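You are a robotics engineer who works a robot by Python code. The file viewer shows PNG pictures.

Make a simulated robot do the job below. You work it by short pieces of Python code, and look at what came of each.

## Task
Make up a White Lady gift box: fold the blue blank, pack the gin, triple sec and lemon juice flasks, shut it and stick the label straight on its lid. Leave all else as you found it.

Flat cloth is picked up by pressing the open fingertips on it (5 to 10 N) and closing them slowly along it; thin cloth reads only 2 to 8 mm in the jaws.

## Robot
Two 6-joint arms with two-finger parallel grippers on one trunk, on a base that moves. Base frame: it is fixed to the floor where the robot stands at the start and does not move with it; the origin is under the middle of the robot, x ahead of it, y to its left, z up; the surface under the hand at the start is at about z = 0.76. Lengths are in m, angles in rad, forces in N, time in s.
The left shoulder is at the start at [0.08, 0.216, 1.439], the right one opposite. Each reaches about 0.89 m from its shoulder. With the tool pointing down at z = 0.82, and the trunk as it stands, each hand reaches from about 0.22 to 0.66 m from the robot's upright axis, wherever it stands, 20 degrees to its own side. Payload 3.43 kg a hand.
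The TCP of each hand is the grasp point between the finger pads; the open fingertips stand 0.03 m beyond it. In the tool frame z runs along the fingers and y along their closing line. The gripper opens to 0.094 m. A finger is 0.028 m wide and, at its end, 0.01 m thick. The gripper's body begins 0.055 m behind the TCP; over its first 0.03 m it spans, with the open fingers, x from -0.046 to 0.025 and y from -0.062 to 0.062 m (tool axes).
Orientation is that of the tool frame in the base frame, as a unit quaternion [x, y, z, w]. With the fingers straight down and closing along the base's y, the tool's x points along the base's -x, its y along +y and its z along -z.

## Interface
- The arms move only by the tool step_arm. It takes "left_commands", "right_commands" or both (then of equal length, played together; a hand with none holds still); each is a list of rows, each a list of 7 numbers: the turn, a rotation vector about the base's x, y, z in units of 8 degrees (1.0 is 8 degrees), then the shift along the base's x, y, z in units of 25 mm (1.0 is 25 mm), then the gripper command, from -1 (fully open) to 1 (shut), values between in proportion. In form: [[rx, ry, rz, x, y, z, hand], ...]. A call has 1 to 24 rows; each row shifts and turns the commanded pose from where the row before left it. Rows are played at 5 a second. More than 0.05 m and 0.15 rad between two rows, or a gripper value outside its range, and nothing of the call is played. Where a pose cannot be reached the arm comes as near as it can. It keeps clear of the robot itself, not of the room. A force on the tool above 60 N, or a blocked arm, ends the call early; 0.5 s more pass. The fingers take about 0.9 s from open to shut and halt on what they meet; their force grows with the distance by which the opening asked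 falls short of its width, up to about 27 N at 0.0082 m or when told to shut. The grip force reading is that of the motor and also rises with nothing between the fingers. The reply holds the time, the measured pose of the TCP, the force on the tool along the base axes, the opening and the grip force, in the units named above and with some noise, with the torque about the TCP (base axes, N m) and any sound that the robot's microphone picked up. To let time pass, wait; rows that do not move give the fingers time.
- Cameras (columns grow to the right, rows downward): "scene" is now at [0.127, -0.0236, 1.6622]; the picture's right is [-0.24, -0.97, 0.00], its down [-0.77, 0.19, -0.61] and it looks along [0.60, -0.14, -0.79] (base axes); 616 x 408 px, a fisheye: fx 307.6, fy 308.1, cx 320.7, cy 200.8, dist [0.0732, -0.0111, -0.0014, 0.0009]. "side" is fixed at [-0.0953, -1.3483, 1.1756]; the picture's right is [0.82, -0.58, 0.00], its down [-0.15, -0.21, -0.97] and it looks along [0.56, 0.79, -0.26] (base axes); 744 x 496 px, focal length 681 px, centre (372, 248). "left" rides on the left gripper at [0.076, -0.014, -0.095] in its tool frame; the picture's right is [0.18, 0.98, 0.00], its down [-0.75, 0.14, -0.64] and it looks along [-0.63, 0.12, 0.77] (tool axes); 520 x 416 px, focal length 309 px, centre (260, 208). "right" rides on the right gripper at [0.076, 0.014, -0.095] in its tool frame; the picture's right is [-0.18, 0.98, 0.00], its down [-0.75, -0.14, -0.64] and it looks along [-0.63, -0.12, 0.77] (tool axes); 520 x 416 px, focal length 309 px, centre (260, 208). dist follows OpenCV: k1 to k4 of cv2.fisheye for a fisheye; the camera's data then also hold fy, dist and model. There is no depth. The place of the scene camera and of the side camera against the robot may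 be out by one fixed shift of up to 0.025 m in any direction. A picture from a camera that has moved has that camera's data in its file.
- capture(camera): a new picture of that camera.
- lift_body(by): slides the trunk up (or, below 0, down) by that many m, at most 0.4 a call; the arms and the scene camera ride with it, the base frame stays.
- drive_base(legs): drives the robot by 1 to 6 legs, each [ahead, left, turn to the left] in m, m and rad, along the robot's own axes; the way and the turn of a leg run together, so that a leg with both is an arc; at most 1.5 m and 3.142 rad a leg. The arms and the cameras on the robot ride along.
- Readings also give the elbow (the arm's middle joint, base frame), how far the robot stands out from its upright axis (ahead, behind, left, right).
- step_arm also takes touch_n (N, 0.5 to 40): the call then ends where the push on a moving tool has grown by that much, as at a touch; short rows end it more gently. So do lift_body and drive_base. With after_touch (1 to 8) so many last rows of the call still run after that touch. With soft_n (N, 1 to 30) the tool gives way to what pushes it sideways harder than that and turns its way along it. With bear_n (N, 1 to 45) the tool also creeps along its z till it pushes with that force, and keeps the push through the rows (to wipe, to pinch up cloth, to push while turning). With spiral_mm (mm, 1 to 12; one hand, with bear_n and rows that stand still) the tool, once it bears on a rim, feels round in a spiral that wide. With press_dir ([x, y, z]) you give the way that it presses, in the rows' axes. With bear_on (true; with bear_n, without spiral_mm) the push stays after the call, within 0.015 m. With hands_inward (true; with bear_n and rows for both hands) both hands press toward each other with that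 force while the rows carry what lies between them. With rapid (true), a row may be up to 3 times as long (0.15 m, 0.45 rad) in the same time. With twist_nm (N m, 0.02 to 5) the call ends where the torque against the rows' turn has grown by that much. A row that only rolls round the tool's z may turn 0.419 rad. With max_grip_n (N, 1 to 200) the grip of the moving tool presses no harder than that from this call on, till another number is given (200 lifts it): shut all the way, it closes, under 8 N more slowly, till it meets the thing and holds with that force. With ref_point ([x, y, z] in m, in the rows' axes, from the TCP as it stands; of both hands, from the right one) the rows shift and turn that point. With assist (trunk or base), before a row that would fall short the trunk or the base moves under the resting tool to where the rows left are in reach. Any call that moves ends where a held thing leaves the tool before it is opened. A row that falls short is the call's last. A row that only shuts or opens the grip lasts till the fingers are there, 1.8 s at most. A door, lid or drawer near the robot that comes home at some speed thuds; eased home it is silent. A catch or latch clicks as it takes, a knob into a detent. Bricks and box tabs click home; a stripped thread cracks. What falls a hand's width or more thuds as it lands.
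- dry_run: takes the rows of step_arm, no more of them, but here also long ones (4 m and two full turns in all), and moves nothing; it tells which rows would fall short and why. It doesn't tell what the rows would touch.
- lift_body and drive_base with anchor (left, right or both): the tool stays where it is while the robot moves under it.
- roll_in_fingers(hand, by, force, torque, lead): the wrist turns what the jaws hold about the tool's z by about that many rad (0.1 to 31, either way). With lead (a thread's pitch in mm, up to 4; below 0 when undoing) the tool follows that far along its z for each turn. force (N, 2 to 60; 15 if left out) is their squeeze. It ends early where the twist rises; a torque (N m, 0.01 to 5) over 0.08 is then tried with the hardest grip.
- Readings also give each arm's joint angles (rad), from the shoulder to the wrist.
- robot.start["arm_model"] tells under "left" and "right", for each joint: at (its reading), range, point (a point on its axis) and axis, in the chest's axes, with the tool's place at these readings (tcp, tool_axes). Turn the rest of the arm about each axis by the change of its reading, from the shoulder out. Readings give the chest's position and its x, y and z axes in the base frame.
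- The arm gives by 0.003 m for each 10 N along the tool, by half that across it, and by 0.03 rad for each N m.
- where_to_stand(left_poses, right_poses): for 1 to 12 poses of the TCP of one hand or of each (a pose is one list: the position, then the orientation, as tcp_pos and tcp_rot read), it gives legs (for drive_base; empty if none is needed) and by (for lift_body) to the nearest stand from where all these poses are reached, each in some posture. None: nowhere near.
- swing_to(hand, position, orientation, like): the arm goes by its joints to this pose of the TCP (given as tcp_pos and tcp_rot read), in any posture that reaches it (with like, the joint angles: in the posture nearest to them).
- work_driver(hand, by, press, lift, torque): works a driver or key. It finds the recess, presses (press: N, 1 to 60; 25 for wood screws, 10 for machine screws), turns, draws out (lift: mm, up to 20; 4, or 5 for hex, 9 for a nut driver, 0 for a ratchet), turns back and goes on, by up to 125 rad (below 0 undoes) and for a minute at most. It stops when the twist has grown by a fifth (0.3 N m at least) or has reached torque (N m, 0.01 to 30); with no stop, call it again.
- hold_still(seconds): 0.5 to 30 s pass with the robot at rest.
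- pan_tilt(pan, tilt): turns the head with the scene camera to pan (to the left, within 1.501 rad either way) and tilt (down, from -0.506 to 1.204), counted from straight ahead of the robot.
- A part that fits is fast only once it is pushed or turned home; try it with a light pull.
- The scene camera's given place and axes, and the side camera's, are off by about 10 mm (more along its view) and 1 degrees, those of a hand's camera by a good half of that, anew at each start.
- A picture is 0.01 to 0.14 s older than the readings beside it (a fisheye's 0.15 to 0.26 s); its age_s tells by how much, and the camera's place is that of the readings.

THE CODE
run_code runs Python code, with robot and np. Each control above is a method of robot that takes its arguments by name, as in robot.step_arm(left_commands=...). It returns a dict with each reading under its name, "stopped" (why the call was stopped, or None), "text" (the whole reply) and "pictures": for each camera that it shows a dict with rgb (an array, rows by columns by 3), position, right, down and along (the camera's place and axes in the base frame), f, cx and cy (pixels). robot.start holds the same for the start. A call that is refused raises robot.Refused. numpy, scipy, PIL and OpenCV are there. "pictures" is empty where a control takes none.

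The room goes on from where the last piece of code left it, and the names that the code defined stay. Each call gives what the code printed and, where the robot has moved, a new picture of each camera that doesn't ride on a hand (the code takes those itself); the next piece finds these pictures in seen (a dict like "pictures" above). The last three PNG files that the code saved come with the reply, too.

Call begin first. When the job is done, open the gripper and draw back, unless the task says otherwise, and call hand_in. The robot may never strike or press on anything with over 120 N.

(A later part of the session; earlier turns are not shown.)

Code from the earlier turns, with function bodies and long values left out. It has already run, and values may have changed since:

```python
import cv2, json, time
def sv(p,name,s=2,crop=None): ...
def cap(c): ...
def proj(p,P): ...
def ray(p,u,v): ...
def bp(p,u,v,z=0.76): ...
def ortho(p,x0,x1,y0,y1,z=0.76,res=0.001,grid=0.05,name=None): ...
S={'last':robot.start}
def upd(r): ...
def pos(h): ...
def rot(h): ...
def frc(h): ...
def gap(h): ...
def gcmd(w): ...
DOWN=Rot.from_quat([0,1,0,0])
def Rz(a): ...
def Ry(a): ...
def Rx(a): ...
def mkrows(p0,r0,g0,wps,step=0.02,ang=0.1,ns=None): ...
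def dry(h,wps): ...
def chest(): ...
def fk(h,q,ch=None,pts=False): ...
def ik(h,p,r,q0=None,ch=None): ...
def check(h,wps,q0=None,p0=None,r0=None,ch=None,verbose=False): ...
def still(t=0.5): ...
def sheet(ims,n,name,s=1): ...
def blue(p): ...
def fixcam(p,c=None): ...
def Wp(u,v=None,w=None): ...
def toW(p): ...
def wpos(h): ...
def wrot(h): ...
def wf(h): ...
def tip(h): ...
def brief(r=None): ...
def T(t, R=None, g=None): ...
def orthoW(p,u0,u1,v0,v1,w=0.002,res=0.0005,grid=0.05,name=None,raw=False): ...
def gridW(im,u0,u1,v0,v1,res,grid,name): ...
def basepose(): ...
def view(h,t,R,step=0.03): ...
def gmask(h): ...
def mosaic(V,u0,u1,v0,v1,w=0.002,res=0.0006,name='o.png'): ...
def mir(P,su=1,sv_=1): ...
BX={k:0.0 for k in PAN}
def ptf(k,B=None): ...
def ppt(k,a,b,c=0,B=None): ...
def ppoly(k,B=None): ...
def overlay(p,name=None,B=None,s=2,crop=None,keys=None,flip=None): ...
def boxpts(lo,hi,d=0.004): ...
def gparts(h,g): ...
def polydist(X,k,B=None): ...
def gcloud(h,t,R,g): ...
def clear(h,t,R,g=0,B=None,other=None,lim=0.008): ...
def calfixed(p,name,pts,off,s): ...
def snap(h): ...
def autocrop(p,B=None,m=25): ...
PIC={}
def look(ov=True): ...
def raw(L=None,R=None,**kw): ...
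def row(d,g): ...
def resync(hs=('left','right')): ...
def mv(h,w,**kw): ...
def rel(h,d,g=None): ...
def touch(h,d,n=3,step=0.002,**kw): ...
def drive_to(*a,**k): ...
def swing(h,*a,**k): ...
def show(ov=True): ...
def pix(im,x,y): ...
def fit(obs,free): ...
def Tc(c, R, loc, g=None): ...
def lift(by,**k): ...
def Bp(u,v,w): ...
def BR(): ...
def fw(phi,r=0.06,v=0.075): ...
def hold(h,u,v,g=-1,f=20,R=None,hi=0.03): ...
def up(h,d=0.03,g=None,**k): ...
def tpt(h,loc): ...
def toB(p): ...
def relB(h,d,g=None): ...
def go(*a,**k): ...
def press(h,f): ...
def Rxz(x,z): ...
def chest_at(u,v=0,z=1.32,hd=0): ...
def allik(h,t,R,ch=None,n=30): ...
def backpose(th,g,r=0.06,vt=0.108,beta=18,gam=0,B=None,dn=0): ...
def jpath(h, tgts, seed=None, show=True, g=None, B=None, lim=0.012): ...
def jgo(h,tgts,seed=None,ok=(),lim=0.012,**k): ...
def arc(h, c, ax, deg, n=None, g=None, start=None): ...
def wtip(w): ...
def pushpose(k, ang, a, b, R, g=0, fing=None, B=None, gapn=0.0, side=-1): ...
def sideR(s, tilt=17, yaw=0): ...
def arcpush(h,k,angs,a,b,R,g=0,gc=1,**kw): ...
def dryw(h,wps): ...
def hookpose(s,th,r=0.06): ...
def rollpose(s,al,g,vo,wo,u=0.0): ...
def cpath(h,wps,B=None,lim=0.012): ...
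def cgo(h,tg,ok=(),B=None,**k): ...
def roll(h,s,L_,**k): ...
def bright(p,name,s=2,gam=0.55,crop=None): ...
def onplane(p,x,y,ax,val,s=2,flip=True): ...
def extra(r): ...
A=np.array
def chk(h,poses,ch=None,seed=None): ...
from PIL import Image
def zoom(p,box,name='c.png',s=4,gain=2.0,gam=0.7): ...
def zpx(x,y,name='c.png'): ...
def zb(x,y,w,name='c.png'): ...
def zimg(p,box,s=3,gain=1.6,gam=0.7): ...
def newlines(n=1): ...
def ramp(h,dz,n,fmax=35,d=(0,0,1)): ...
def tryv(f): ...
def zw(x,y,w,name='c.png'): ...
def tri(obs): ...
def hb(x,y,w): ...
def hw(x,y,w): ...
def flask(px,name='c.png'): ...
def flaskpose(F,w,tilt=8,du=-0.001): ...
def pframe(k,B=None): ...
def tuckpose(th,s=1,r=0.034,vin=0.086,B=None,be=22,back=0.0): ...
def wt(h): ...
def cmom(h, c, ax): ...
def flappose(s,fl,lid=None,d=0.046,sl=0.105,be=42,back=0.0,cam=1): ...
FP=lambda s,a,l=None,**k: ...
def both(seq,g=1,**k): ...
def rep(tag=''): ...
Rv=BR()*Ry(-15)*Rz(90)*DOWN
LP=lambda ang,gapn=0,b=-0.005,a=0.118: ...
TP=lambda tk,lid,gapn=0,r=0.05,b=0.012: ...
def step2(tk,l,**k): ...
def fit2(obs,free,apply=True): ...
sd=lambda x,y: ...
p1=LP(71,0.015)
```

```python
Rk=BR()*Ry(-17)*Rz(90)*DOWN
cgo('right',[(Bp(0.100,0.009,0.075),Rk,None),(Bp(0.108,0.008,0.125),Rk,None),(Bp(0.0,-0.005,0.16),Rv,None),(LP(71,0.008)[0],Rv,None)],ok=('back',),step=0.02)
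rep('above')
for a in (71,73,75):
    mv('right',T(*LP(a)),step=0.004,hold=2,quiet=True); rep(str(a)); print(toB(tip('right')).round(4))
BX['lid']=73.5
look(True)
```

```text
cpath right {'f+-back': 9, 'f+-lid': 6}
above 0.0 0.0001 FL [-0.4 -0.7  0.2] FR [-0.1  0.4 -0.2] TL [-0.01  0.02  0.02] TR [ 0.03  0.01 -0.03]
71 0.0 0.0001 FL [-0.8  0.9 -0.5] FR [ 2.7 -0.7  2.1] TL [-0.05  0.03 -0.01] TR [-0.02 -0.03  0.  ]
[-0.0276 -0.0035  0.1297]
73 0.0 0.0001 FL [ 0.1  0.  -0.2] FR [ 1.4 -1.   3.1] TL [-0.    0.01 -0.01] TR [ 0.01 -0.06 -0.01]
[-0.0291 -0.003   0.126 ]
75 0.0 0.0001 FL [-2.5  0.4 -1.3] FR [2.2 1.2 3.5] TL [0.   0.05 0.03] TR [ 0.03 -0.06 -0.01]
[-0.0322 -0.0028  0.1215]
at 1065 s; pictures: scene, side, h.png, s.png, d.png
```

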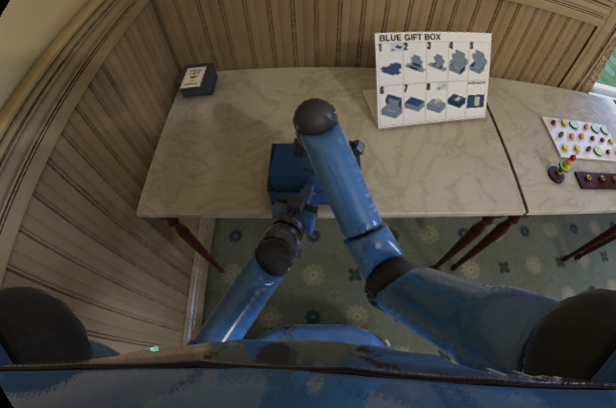

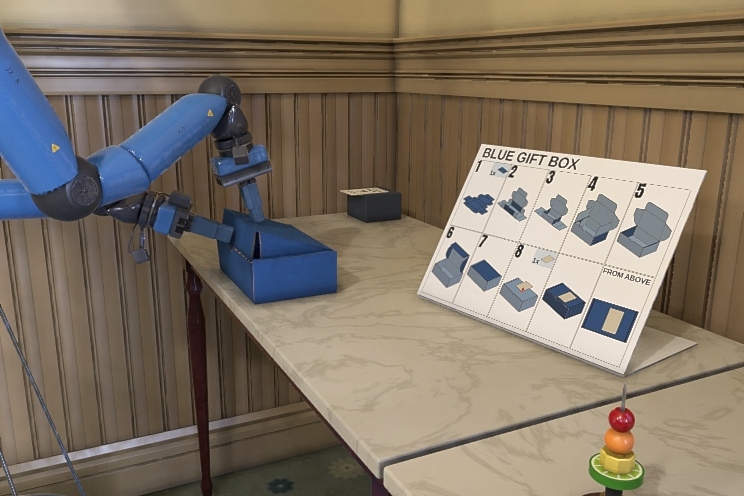

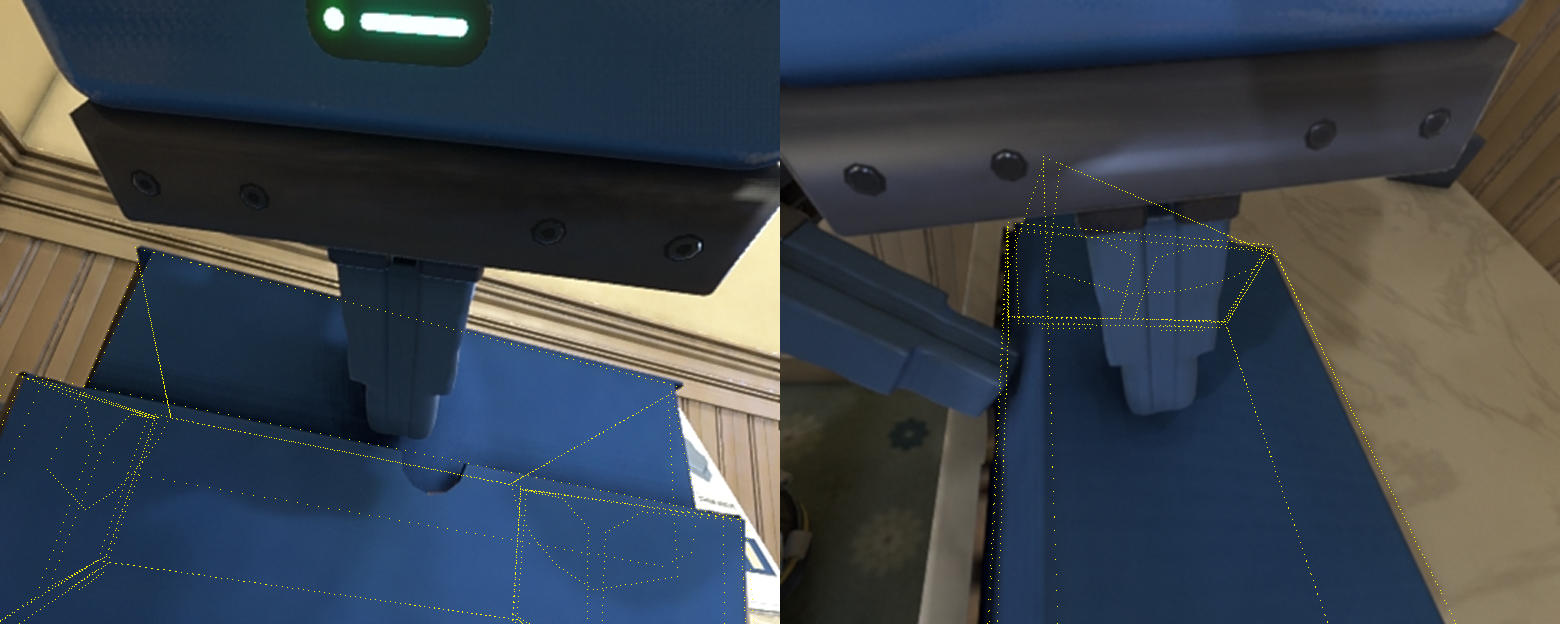

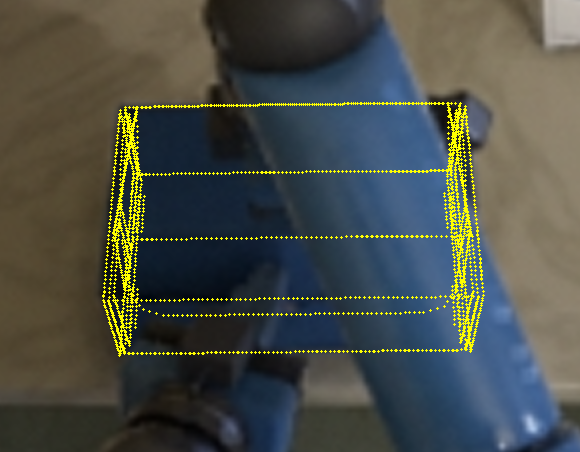

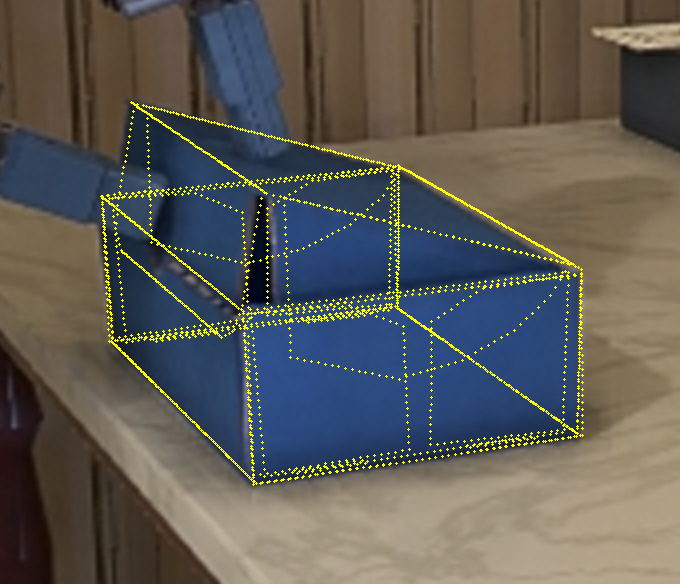

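```python
mv('left',rel('left',BR().apply([-0.03,0.008,0.004])),step=0.008,hold=1,quiet=True); rep('L back')
for a in (77,79,81,83,85,87):
    mv('right',T(*LP(a)),step=0.004,hold=2,quiet=True); rep(str(a)); print(toB(tip('right')).round(4))
    if np.linalg.norm(wf('right'))>12: break
BX['lid']=a-1.5; BX['tuck']=92
look(True)
```

```text
L back 0.0 0.0001 FL [0.6 0.4 0.8] FR [0.7 2.8 1.6] TL [ 0.01 -0.02 -0.01] TR [ 0.06 -0.   -0.01]
77 0.0 0.0001 FL [-0.2  1.1 -0.3] FR [ 0.8 -0.3  2.5] TL [-0.01 -0.01 -0.01] TR [ 0.01 -0.03 -0.03]
[-0.0336 -0.003   0.1161]
79 0.0 0.0001 FL [ 0.7  0.8 -0.2] FR [0.4 1.1 1.9] TL [-0.01  0.01  0.  ] TR [ 0.06 -0.03 -0.03]
[-0.0354 -0.0046  0.113 ]
81 0.0 0.0001 FL [ 0.6 -0.8  0.4] FR [0.5 2.2 3.1] TL [0.04 0.01 0.  ] TR [0.03 0.   0.02]
[-0.0368 -0.003   0.108 ]
83 0.0 0.0001 FL [-0.1  0.4  0. ] FR [-0.4  0.4  1.2] TL [-0.    0.01  0.02] TR [-0.02  0.05  0.02]
[-0.0367 -0.005   0.1036]
85 0.0 0.0001 FL [0.  0.  0.3] FR [-0.8  0.2  2.2] TL [-0.01 -0.04 -0.01] TR [-0.02  0.03 -0.04]
[-0.0369 -0.0047  0.1007]
87 0.0 0.0001 FL [ 0.4 -0.4 -0.2] FR [ 0.3 -1.3  1.7] TL [ 0.01  0.03 -0.01] TR [-0.03  0.04 -0.01]
[-0.0374 -0.0037  0.0955]
at 1072 s; pictures: scene, side, h.png, s.png, d.png
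```

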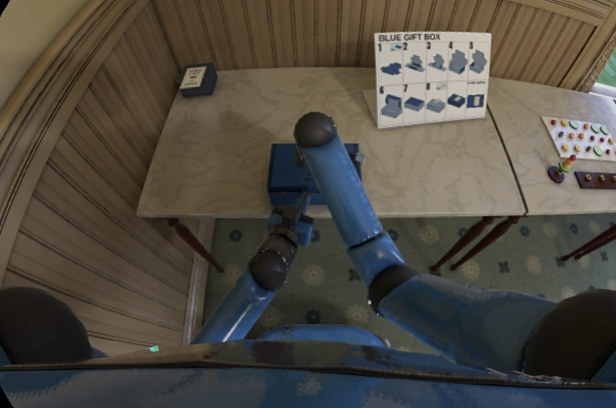

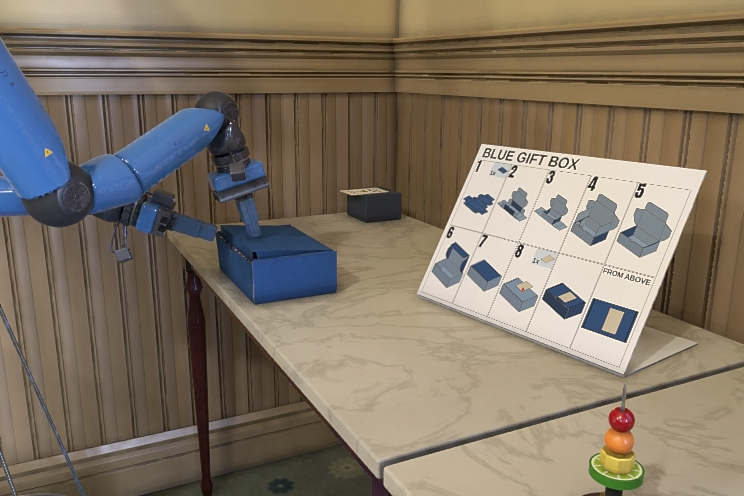

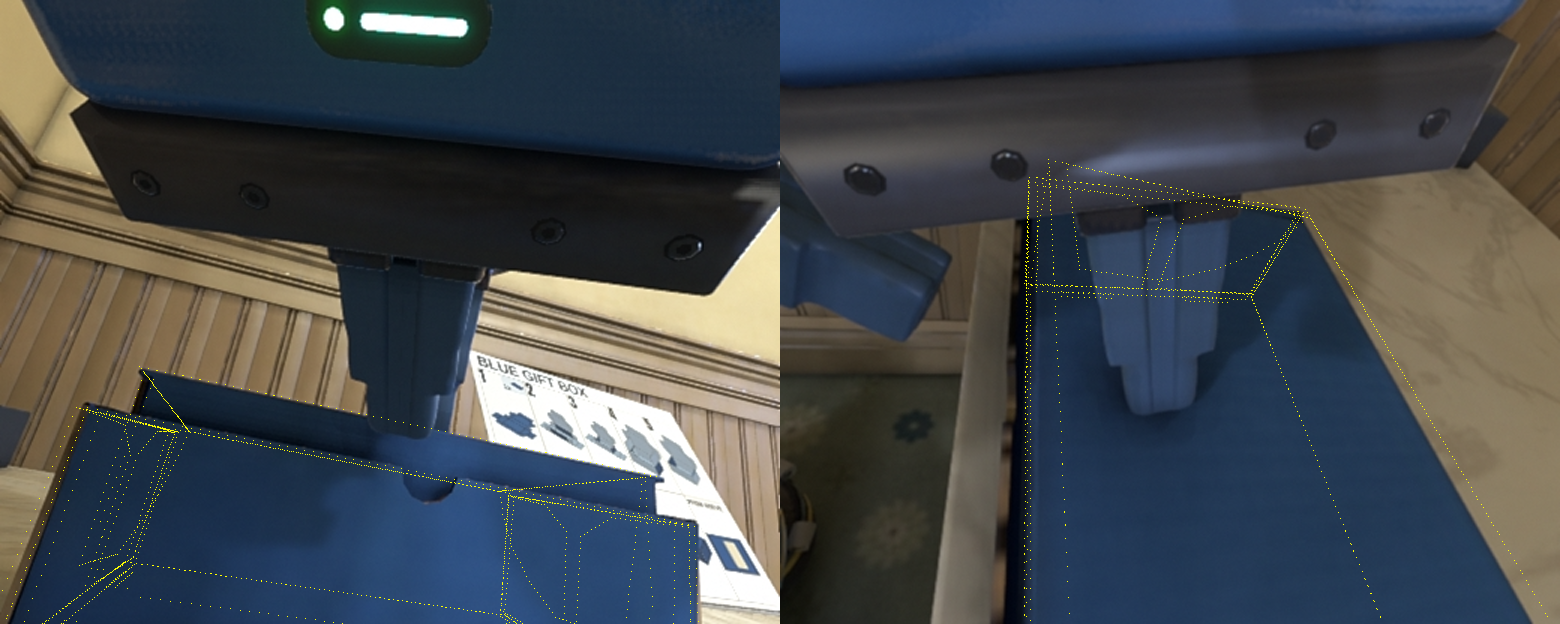

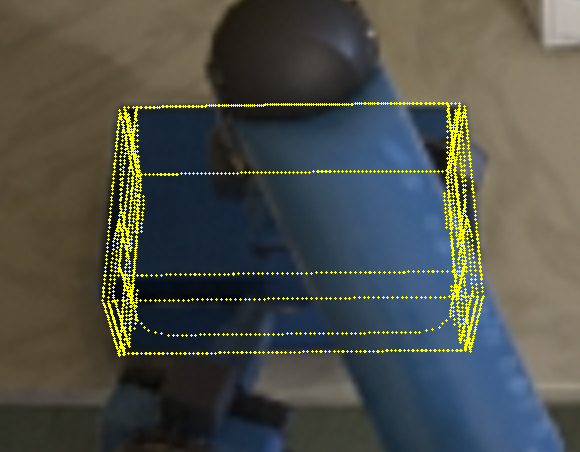

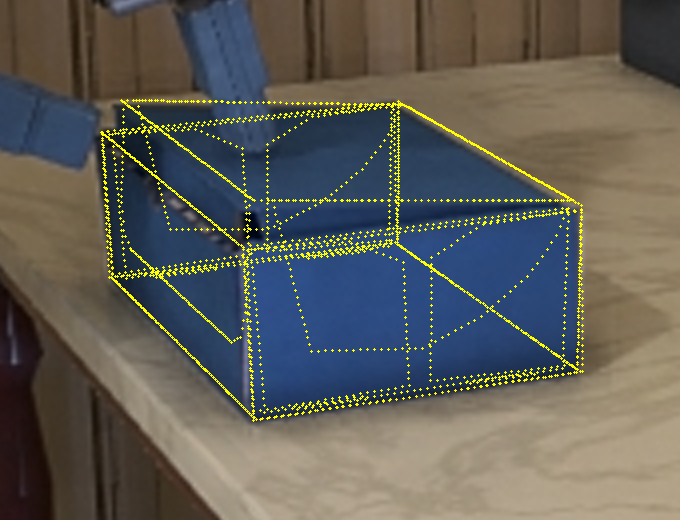

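```python
ramp('right',-0.002,12,fmax=9)
BX['lid']=92
look(True)
```

```text
0 [ 0.2 -0.1  2.1] [-0.0389 -0.0035  0.0924]
1 [-0.6  0.   1.3] [-0.0372 -0.0037  0.0905]
2 [-0.3 -0.1  1.5] [-0.0381 -0.0049  0.0887]
3 [-0.1  0.4  1.5] [-0.0394 -0.0036  0.0877]
4 [0. 1. 1.] [-0.0379 -0.0043  0.0833]
5 [0.1 0.5 2.3] [-0.038  -0.0041  0.083 ]
6 [ 1.  -0.1  1. ] [-0.0381 -0.0024  0.0802]
7 [ 0.3 -0.4  1.7] [-0.0384 -0.0044  0.0784]
8 [ 0.7 -2.   4.9] [-0.0384 -0.0044  0.0781]
9 [-1.5 -0.4  7.8] [-0.0382 -0.0041  0.0775]
10 [-1.4 -1.  11.9] [-0.0381 -0.004   0.0771]
at 1082 s; pictures: scene, side, h.png, s.png, d.png
```

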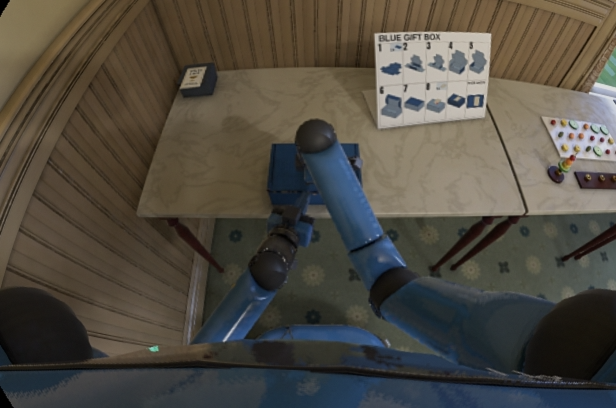

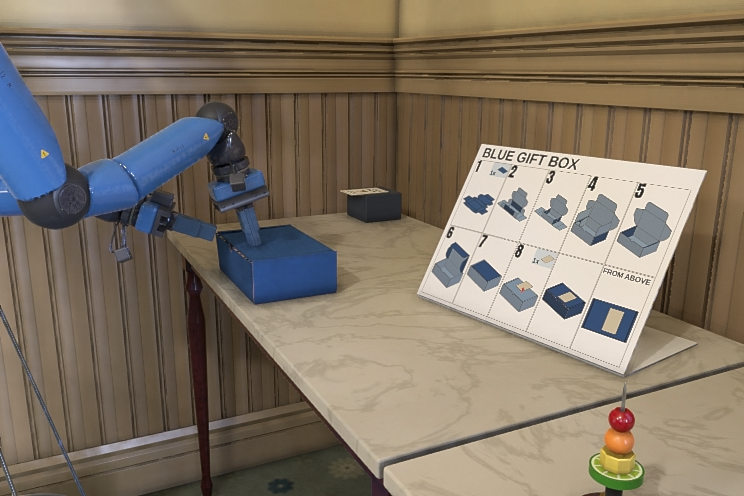

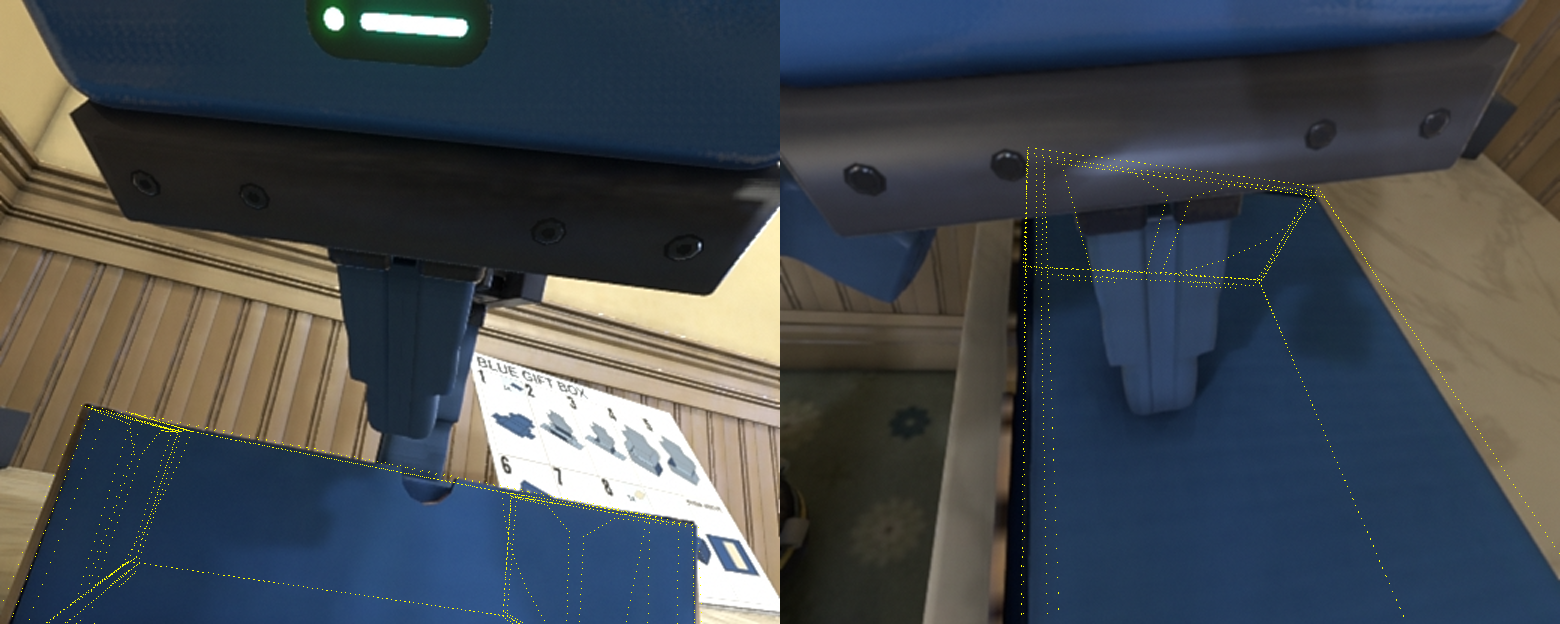

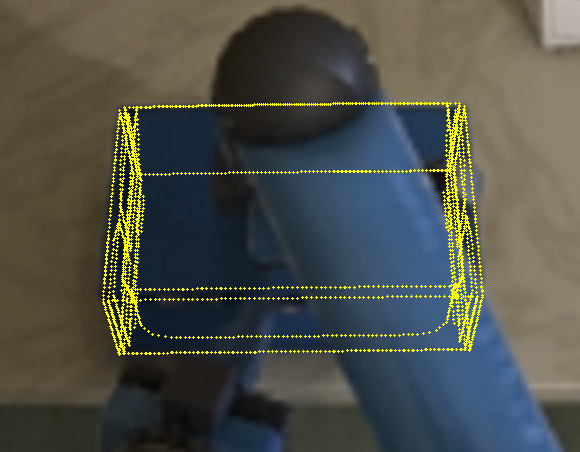

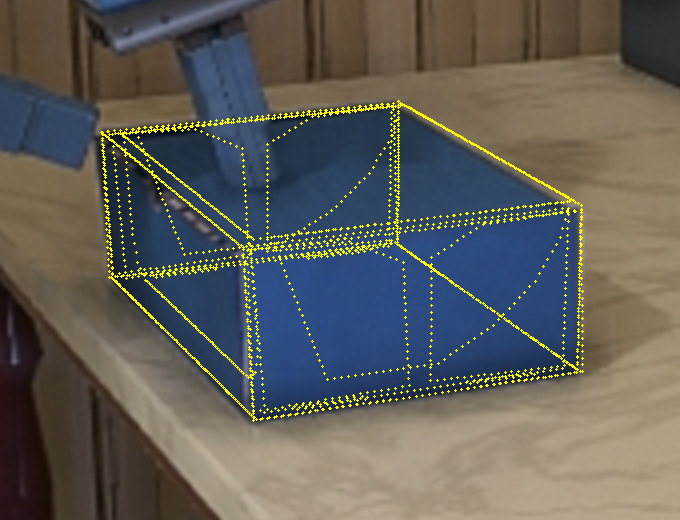

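```python
for i in range(6):
    mv('right',rel('right',[0,0,0.003]),step=0.003,hold=3,quiet=True); print(wf('right').round(1),toB(tip('right')).round(4))
up('right',0.06)
still(2)
look(False)
zoom(PIC['side'],(190,190,370,320),'c.png',s=6,gain=2.0)
```

```text
[ 0.1 -1.4  6.3] [-0.0381 -0.004   0.0775]
[-0.3 -0.1  3.1] [-0.0378 -0.004   0.078 ]
[0.5 0.6 0. ] [-0.0382 -0.0036  0.0806]
[ 0.2  0.3 -0.5] [-0.0378 -0.0044  0.0833]
[ 0.1 -0.3 -0.1] [-0.037  -0.0033  0.0864]
[ 0.2  0.5 -0.6] [-0.0391 -0.0052  0.0908]
at 1091 s; pictures: scene, side, s.png, d.png, c.png
```

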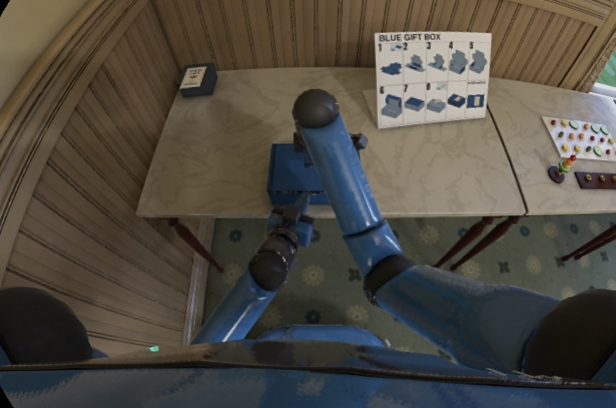

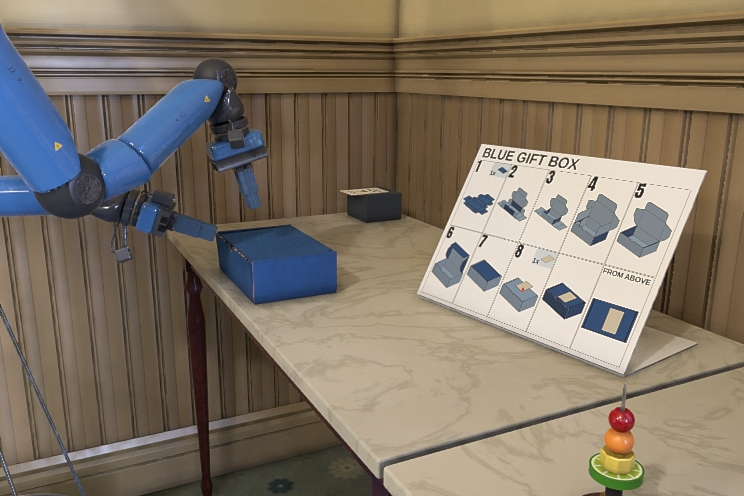

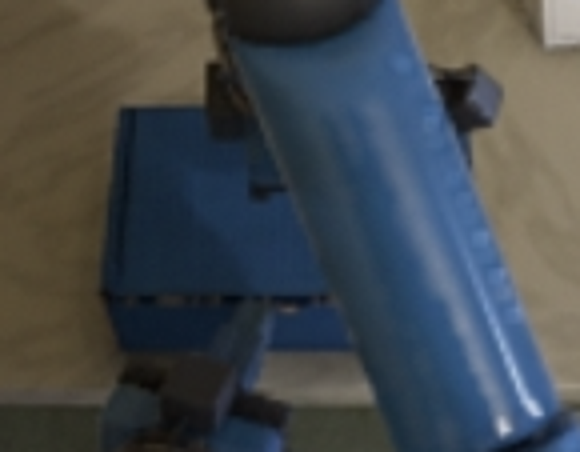

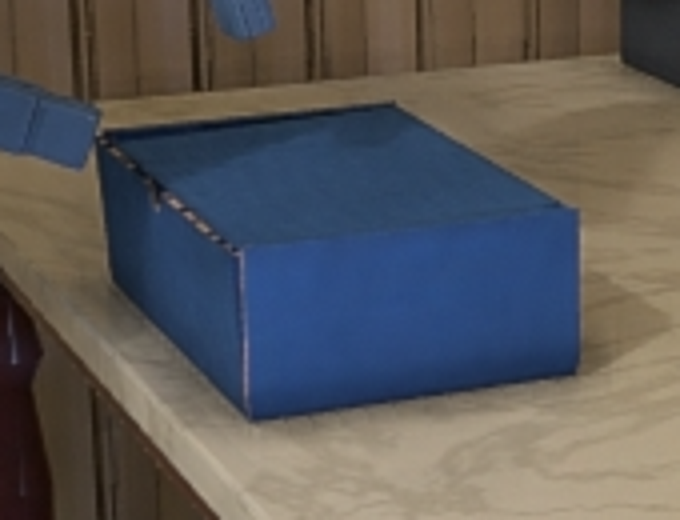

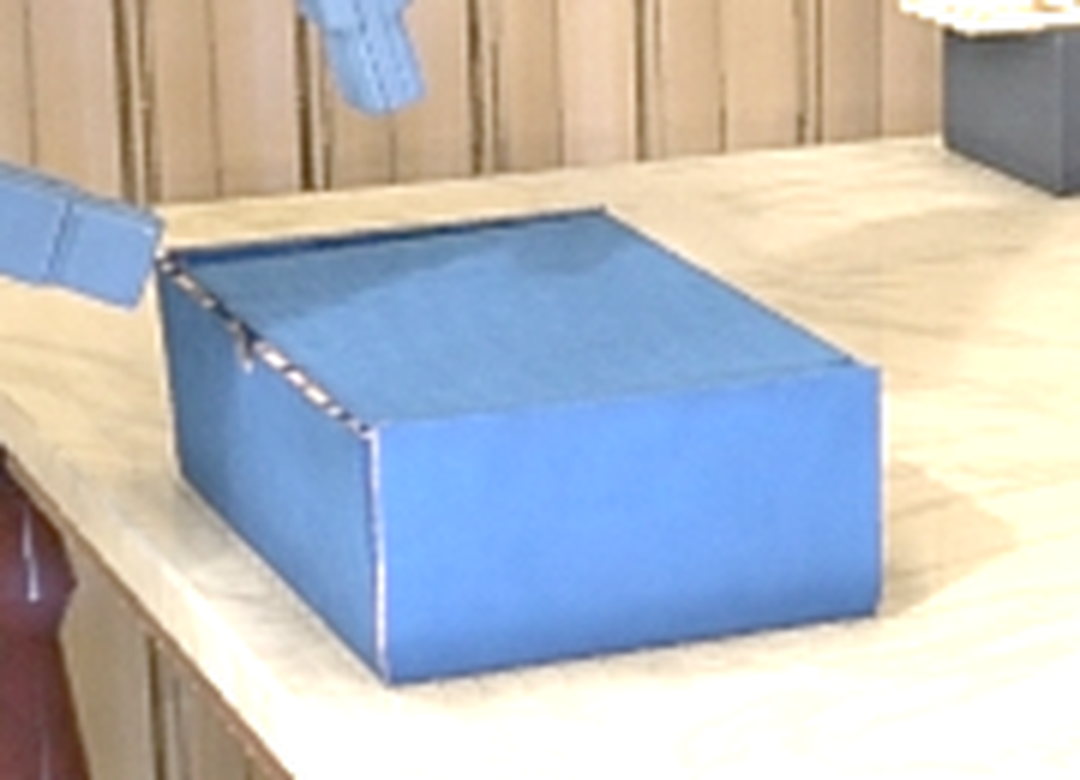

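```python
print(S['last'].keys())
for h in('left','right'): print(h,S['last'].get(h+'_joints',None))
show(True)
```

```text
dict_keys(['stopped', 'text', 'clock', 'left_tcp_pos', 'left_tcp_rot', 'left_wrist_force', 'left_mean force', 'left_ft_torque', 'left_finger_gap', 'left_finger_force', 'left_joint angles', 'left_elbow', 'right_tcp_pos', 'right_tcp_rot', 'right_wrist_force', 'right_mean force', 'right_ft_torque', 'right_finger_gap', 'right_finger_force', 'right_joint angles', 'right_elbow', 'trunk travel left (down, up)', 'robot x, y, heading', 'stands out', 'chest position', 'chest axes', 'head pan, tilt', 'stops so far', 'pictures'])
left None
right None
at 1091 s; pictures: h.png, s.png, d.png
```

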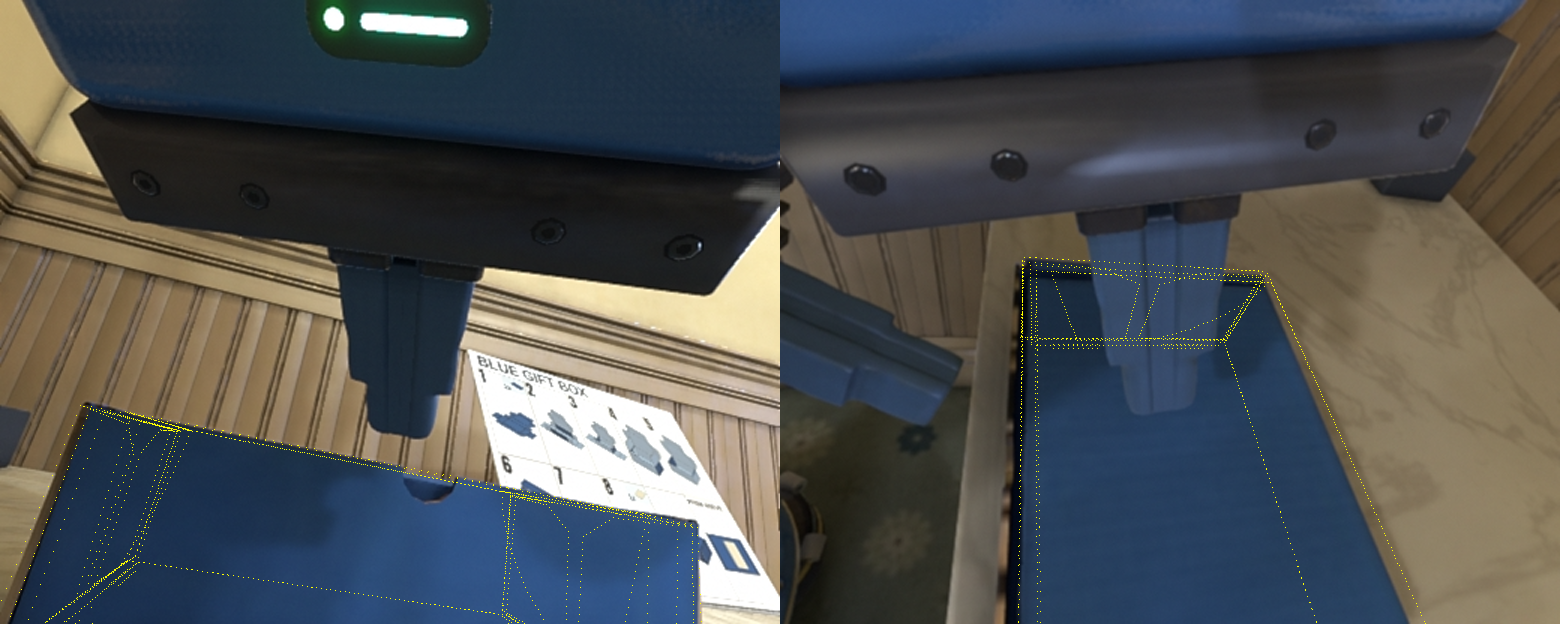

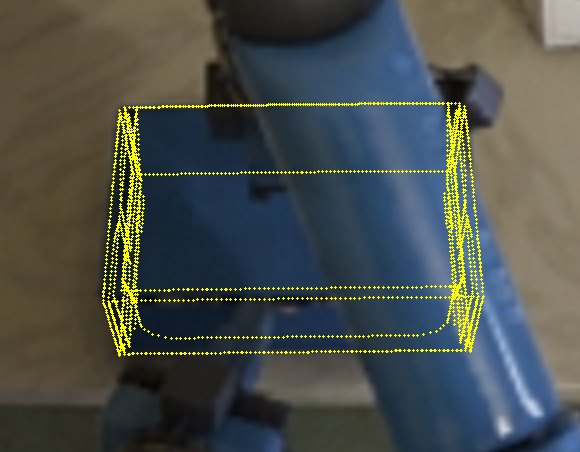

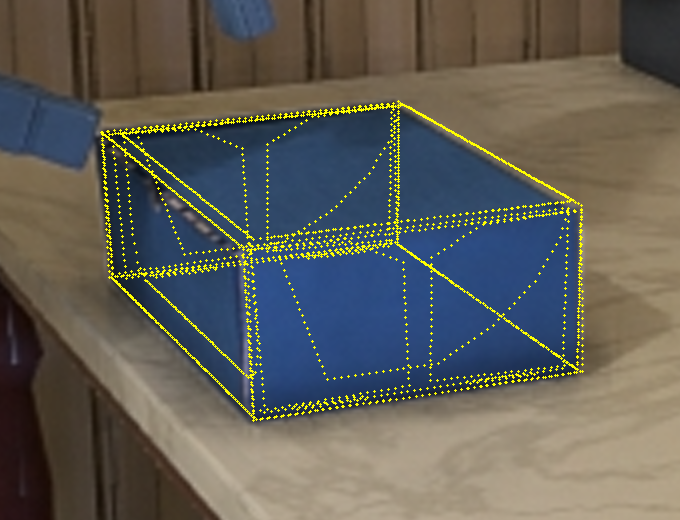

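```python
BX['lid']=93
tl=tip('left'); print(tl, A(S['last']['left_joint angles']).round(2), A(S['last']['right_joint angles']).round(2))
print(dryw('left',[T(tl+A([-0.0,0.10,0.06]),wrot('left')),T(tl+A([0.02,0.22,0.10]),wrot('left'))]))
cgo('left',[(tl+A([-0.0,0.10,0.06]),wrot('left'),None),(tl+A([0.02,0.22,0.10]),wrot('left'),None)])
Rs=BR()*Ry(-5)*Rz(90)*DOWN
mv('right',[T(Bp(0,-0.119,0.12),Rs),T(Bp(0,-0.119,0.087),Rs)],quiet=True)
ramp('right',-0.003,7,fmax=22)
up('right',0.04)
print(tip('left'),A(S['last']['left_joint angles']).round(2))
```

```text
[-0.1457 -0.0449  0.0992] [-0.6  -0.35  0.    1.99 -0.59 -0.5   0.63] [-0.48  0.4   0.    1.76 -0.12 -1.92 -1.16]
dry left every row is in reach
{'stopped': None, 'text': 'every row is in reach', 'every row is in reach': '', 'pictures': {}}
cpath left {}
0 [ 0.4 -0.  -0.5] [ 0.0005 -0.12    0.0862]
1 [ 0.9  0.  -0.3] [-0.0007 -0.1181  0.0832]
2 [1.4 0.5 2.4] [ 0.0004 -0.1194  0.0802]
3 [-0.8 -1.6  9.7] [ 0.0004 -0.1192  0.0798]
4 [-1.9 -0.7 14.4] [-0.0004 -0.1179  0.0804]
5 [-1.6  0.4 20.4] [-0.0004 -0.1177  0.0803]
6 [-2.8  0.1 25.6] [-0.0004 -0.1177  0.0802]
[-0.1262  0.1749  0.1973] [ 0.42 -0.32  0.    2.27  0.82 -1.02 -0.81]
at 1103 s; pictures: scene, side
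```

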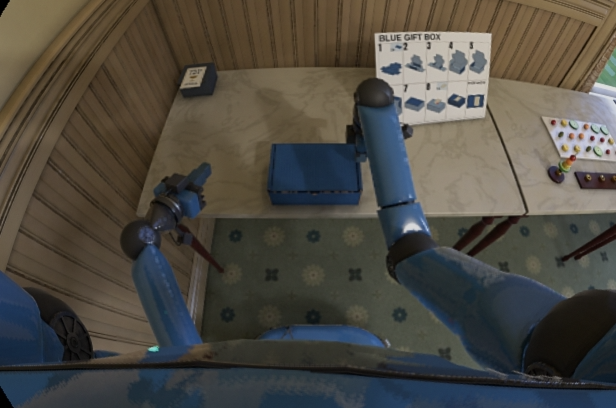

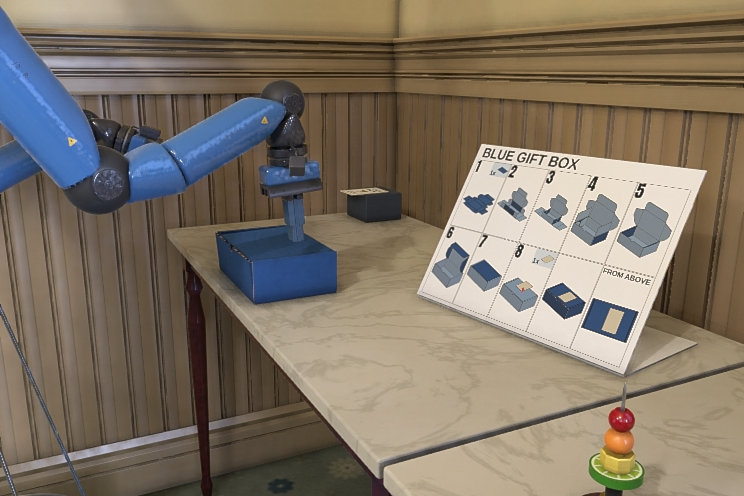

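```python
wps=[(Bp(0,0.0,0.13),Rs,None),(Bp(0,0.119,0.12),Rs,None),(Bp(0,0.119,0.087),Rs,None)]
print(dryw('right',[T(*w) for w in wps]))
cgo('right',wps,ok=('spL','inL','sL','lid','flL','ebL','efL'))
ramp('right',-0.003,7,fmax=22)
up('right',0.06)
look(True)
```

```text
dry right every row is in reach
{'stopped': None, 'text': 'every row is in reach', 'every row is in reach': '', 'pictures': {}}
cpath right {'f+-lid': 9, 'f+-flL': 9, 'f+-sL': 9, 'f+-spL': 9, 'f+-inL': 9, 'f--lid': 10, 'f--flL': 10, 'f--sL': 10, 'f--spL': 10, 'f--inL': 10}
0 [-0.1 -0.3 -0.4] [0.0007 0.119  0.0822]
1 [-0.7 -0.1  0.8] [0.0009 0.1188 0.08  ]
2 [-1.3 -0.3  6.2] [0.0008 0.1188 0.0796]
3 [-0.9 -1.4 11.2] [0.0006 0.1191 0.0798]
4 [-2.3 -2.7 16.6] [0.0007 0.1191 0.0797]
5 [-3.4 -3.8 21.9] [0.0007 0.1191 0.0796]
at 1114 s; pictures: scene, side, h.png, s.png, d.png
```

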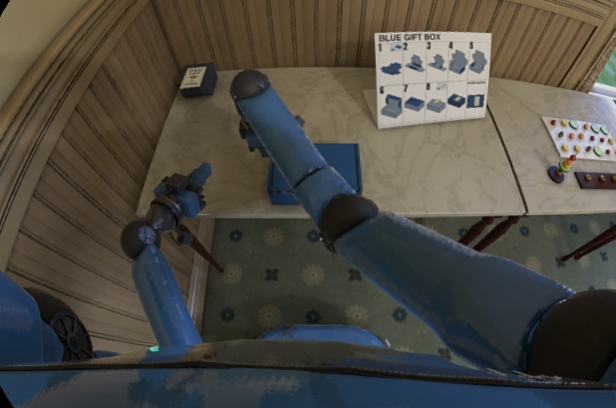

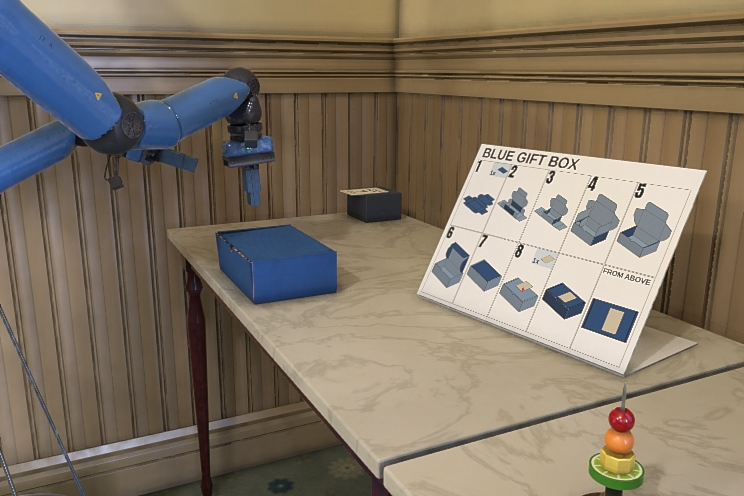

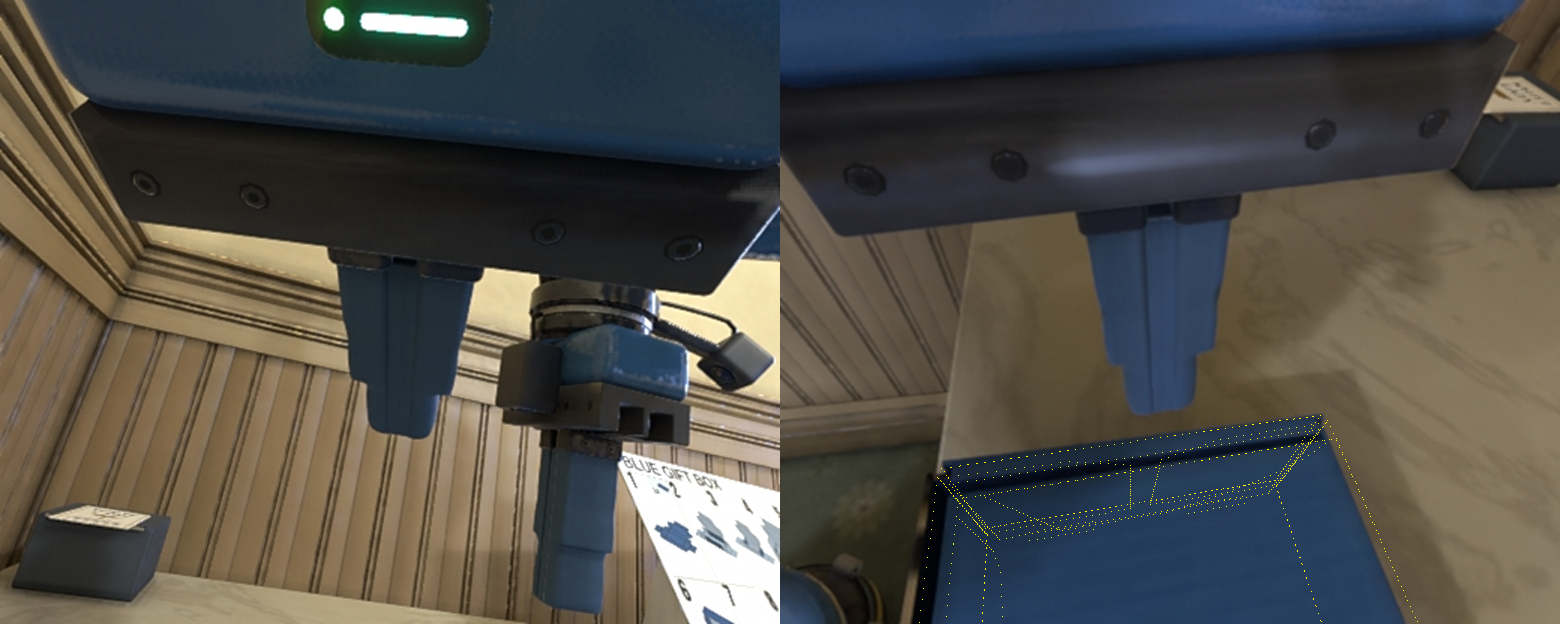

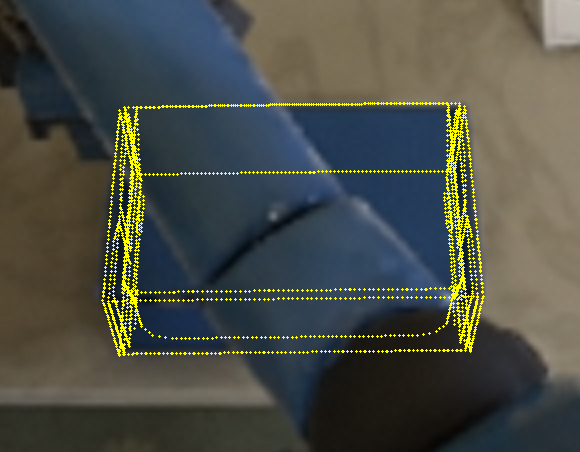

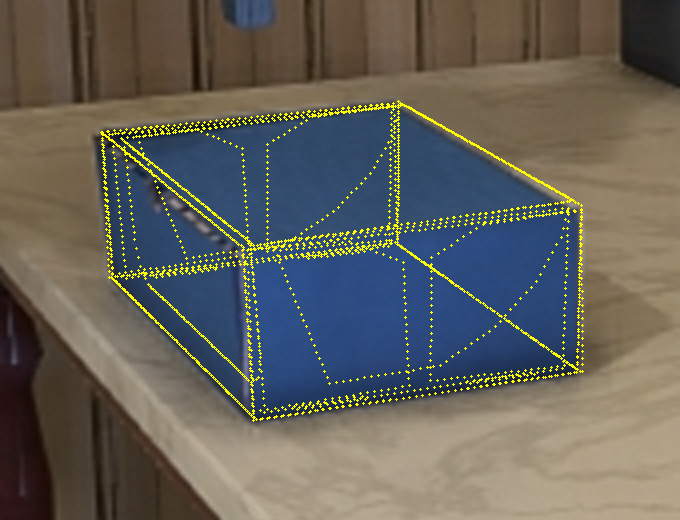

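```python
import os
print(os.getcwd(), sorted(os.listdir('.')))
Rc=Rz(-15)*Ry(-50)*DOWN
chk('right',[(A([-0.055,-0.36,0.28]),Rc),(A([0.05,-0.50,0.25]),Rz(0)*Ry(-30)*DOWN),(A([0.12,-0.58,0.20]),Rz(0)*Ry(-30)*DOWN)])
```

```text
/workdir/runs/start0 ['.link', '.mark', '.new', '.shown', 'c.png', 'd.png', 'd2.png', 'e.png', 'h.png', 'l.png', 'l2.png', 'lab.png', 'now.json', 'o.png', 'o1.png', 'o2.png', 'o3.png', 'pics', 'printed.txt', 'r.png', 'r0.png', 'r2.png', 's.png', 'side.png']
[-0.055 -0.36   0.28 ] [ 0.1   0.17  0.    2.33 -0.12 -1.63  0.1 ] 0.0000 wrist v -0.313
[ 0.05 -0.5   0.25] [ 0.43  0.66  0.    1.57  0.21 -1.75 -0.34] 0.0000 wrist v -0.500
[ 0.12 -0.58  0.2 ] [ 0.5   0.9   0.    0.94  0.25 -1.38 -0.49] 0.0000 wrist v -0.580
at 1114 s; pictures: none, as the robot has not moved
```

```python
cgo('right',[(Bp(0,0.03,0.22),Rs,None)])
jgo('right',[(A([-0.03,-0.33,0.27]),Rz(0)*Ry(-35)*DOWN,None),(A([0.05,-0.52,0.20]),Rz(5)*Ry(-50)*DOWN,None)],quiet=True)
print(tip('right'))
PIC['right']=snap('right'); 
Image.fromarray(cv2.resize(PIC['right']['rgb'][::-1,::-1],None,fx=2,fy=2,interpolation=cv2.INTER_CUBIC)).save('r.png')
```

```text
cpath right {}
CHECK right row 3 / 5 p [ 0.4827 -0.1637  0.9915] q [-0.5   0.7   0.    1.42 -0.05 -2.01 -1.11] err 0.0100
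Traceback (most recent call last):
  File "code20", line 29, in mv
    def mv(h,w,**kw): return go(**{h[0].upper():w},**kw)
                             ~~^^^^^^^^^^^^^^^^^^^^^^^^^
  File "code34", line 4, in go
    try: r=_go3(*a,**k)
           ~~~~^^^^^^^^
  File "code23", line 11, in go
    r=_go2(*a,**k)
  File "code20", line 9, in go
    if not check(h,w): raise RuntimeError('unreachable')
                       ^^^^^^^^^^^^^^^^^^^^^^^^^^^^^^^^^
RuntimeError: unreachable
at 1114 s; pictures: none, as the robot has not moved
```

```python
cgo('right',[(Bp(0.02,0.03,0.20),BR()*Ry(-25)*Rz(90)*DOWN,None)])
jgo('right',[(A([-0.03,-0.33,0.27]),Rz(0)*Ry(-35)*DOWN,None),(A([0.05,-0.52,0.20]),Rz(5)*Ry(-50)*DOWN,None)],quiet=True)
print(tip('right'))
PIC['right']=snap('right'); 
Image.fromarray(cv2.resize(PIC['right']['rgb'][::-1,::-1],None,fx=2,fy=2,interpolation=cv2.INTER_CUBIC)).save('r.png')
```

```text
cpath right {}
jpath right 27 q [ 0.55  0.44  0.    1.61  0.49 -1.31 -0.58] {}
[ 0.0519 -0.5199  0.1992]
at 1123 s; pictures: scene, side, r.png
```

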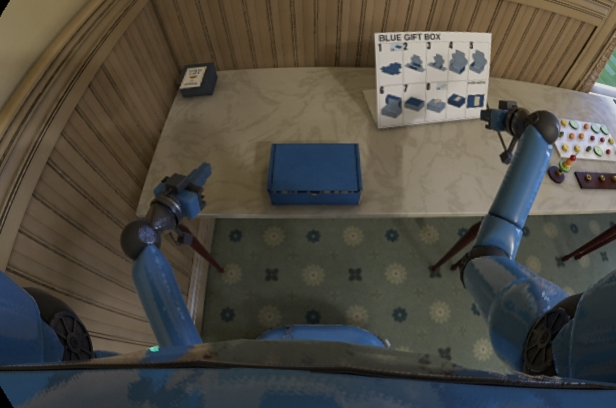

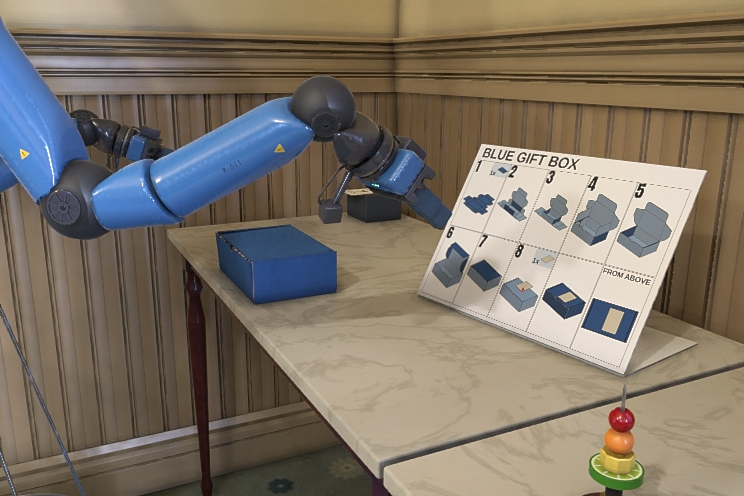

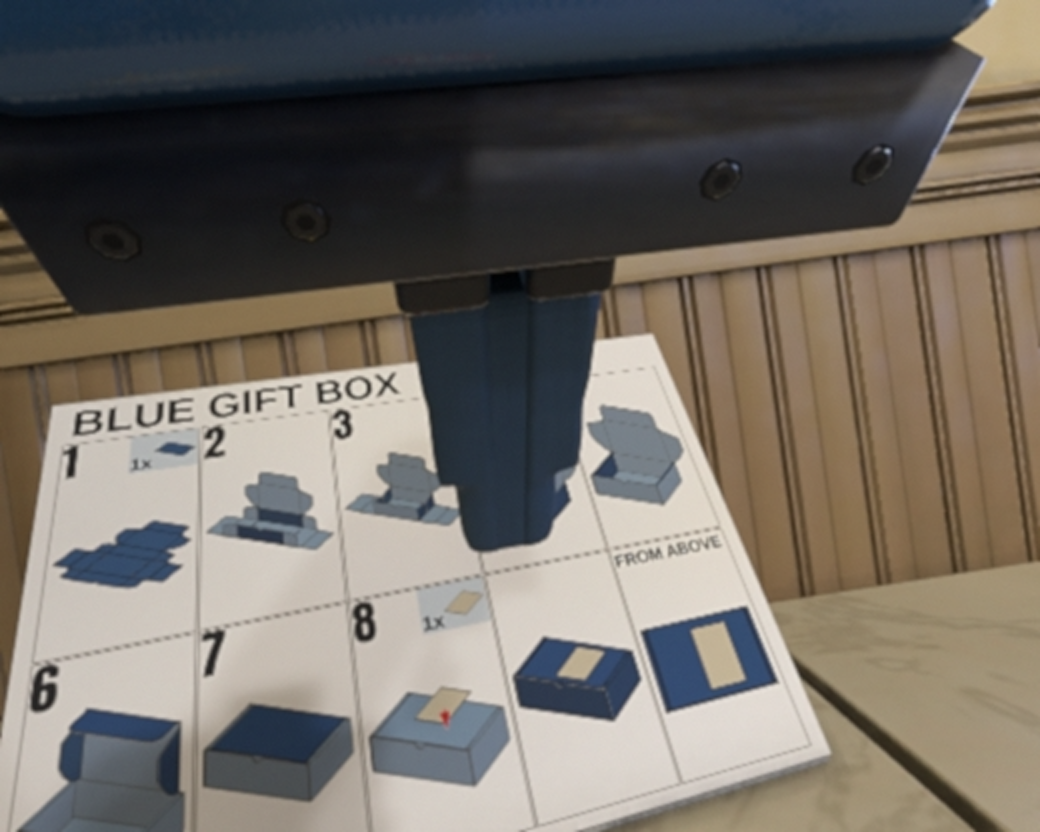

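```python
cgo('right',[(A([0.135,-0.565,0.185]),Rz(8)*Ry(-42)*DOWN,None)])
still(0.6)
ps=[snap('right') for i in range(4)]
p=dict(ps[0]); p['rgb']=np.mean([q['rgb'].astype(float) for q in ps],0).astype(np.uint8); PC=p
Image.fromarray(cv2.resize(p['rgb'][::-1,::-1],None,fx=2,fy=2,interpolation=cv2.INTER_CUBIC)).save('r.png')
```

```text
cpath right {}
at 1125 s; pictures: scene, side, r.png
```

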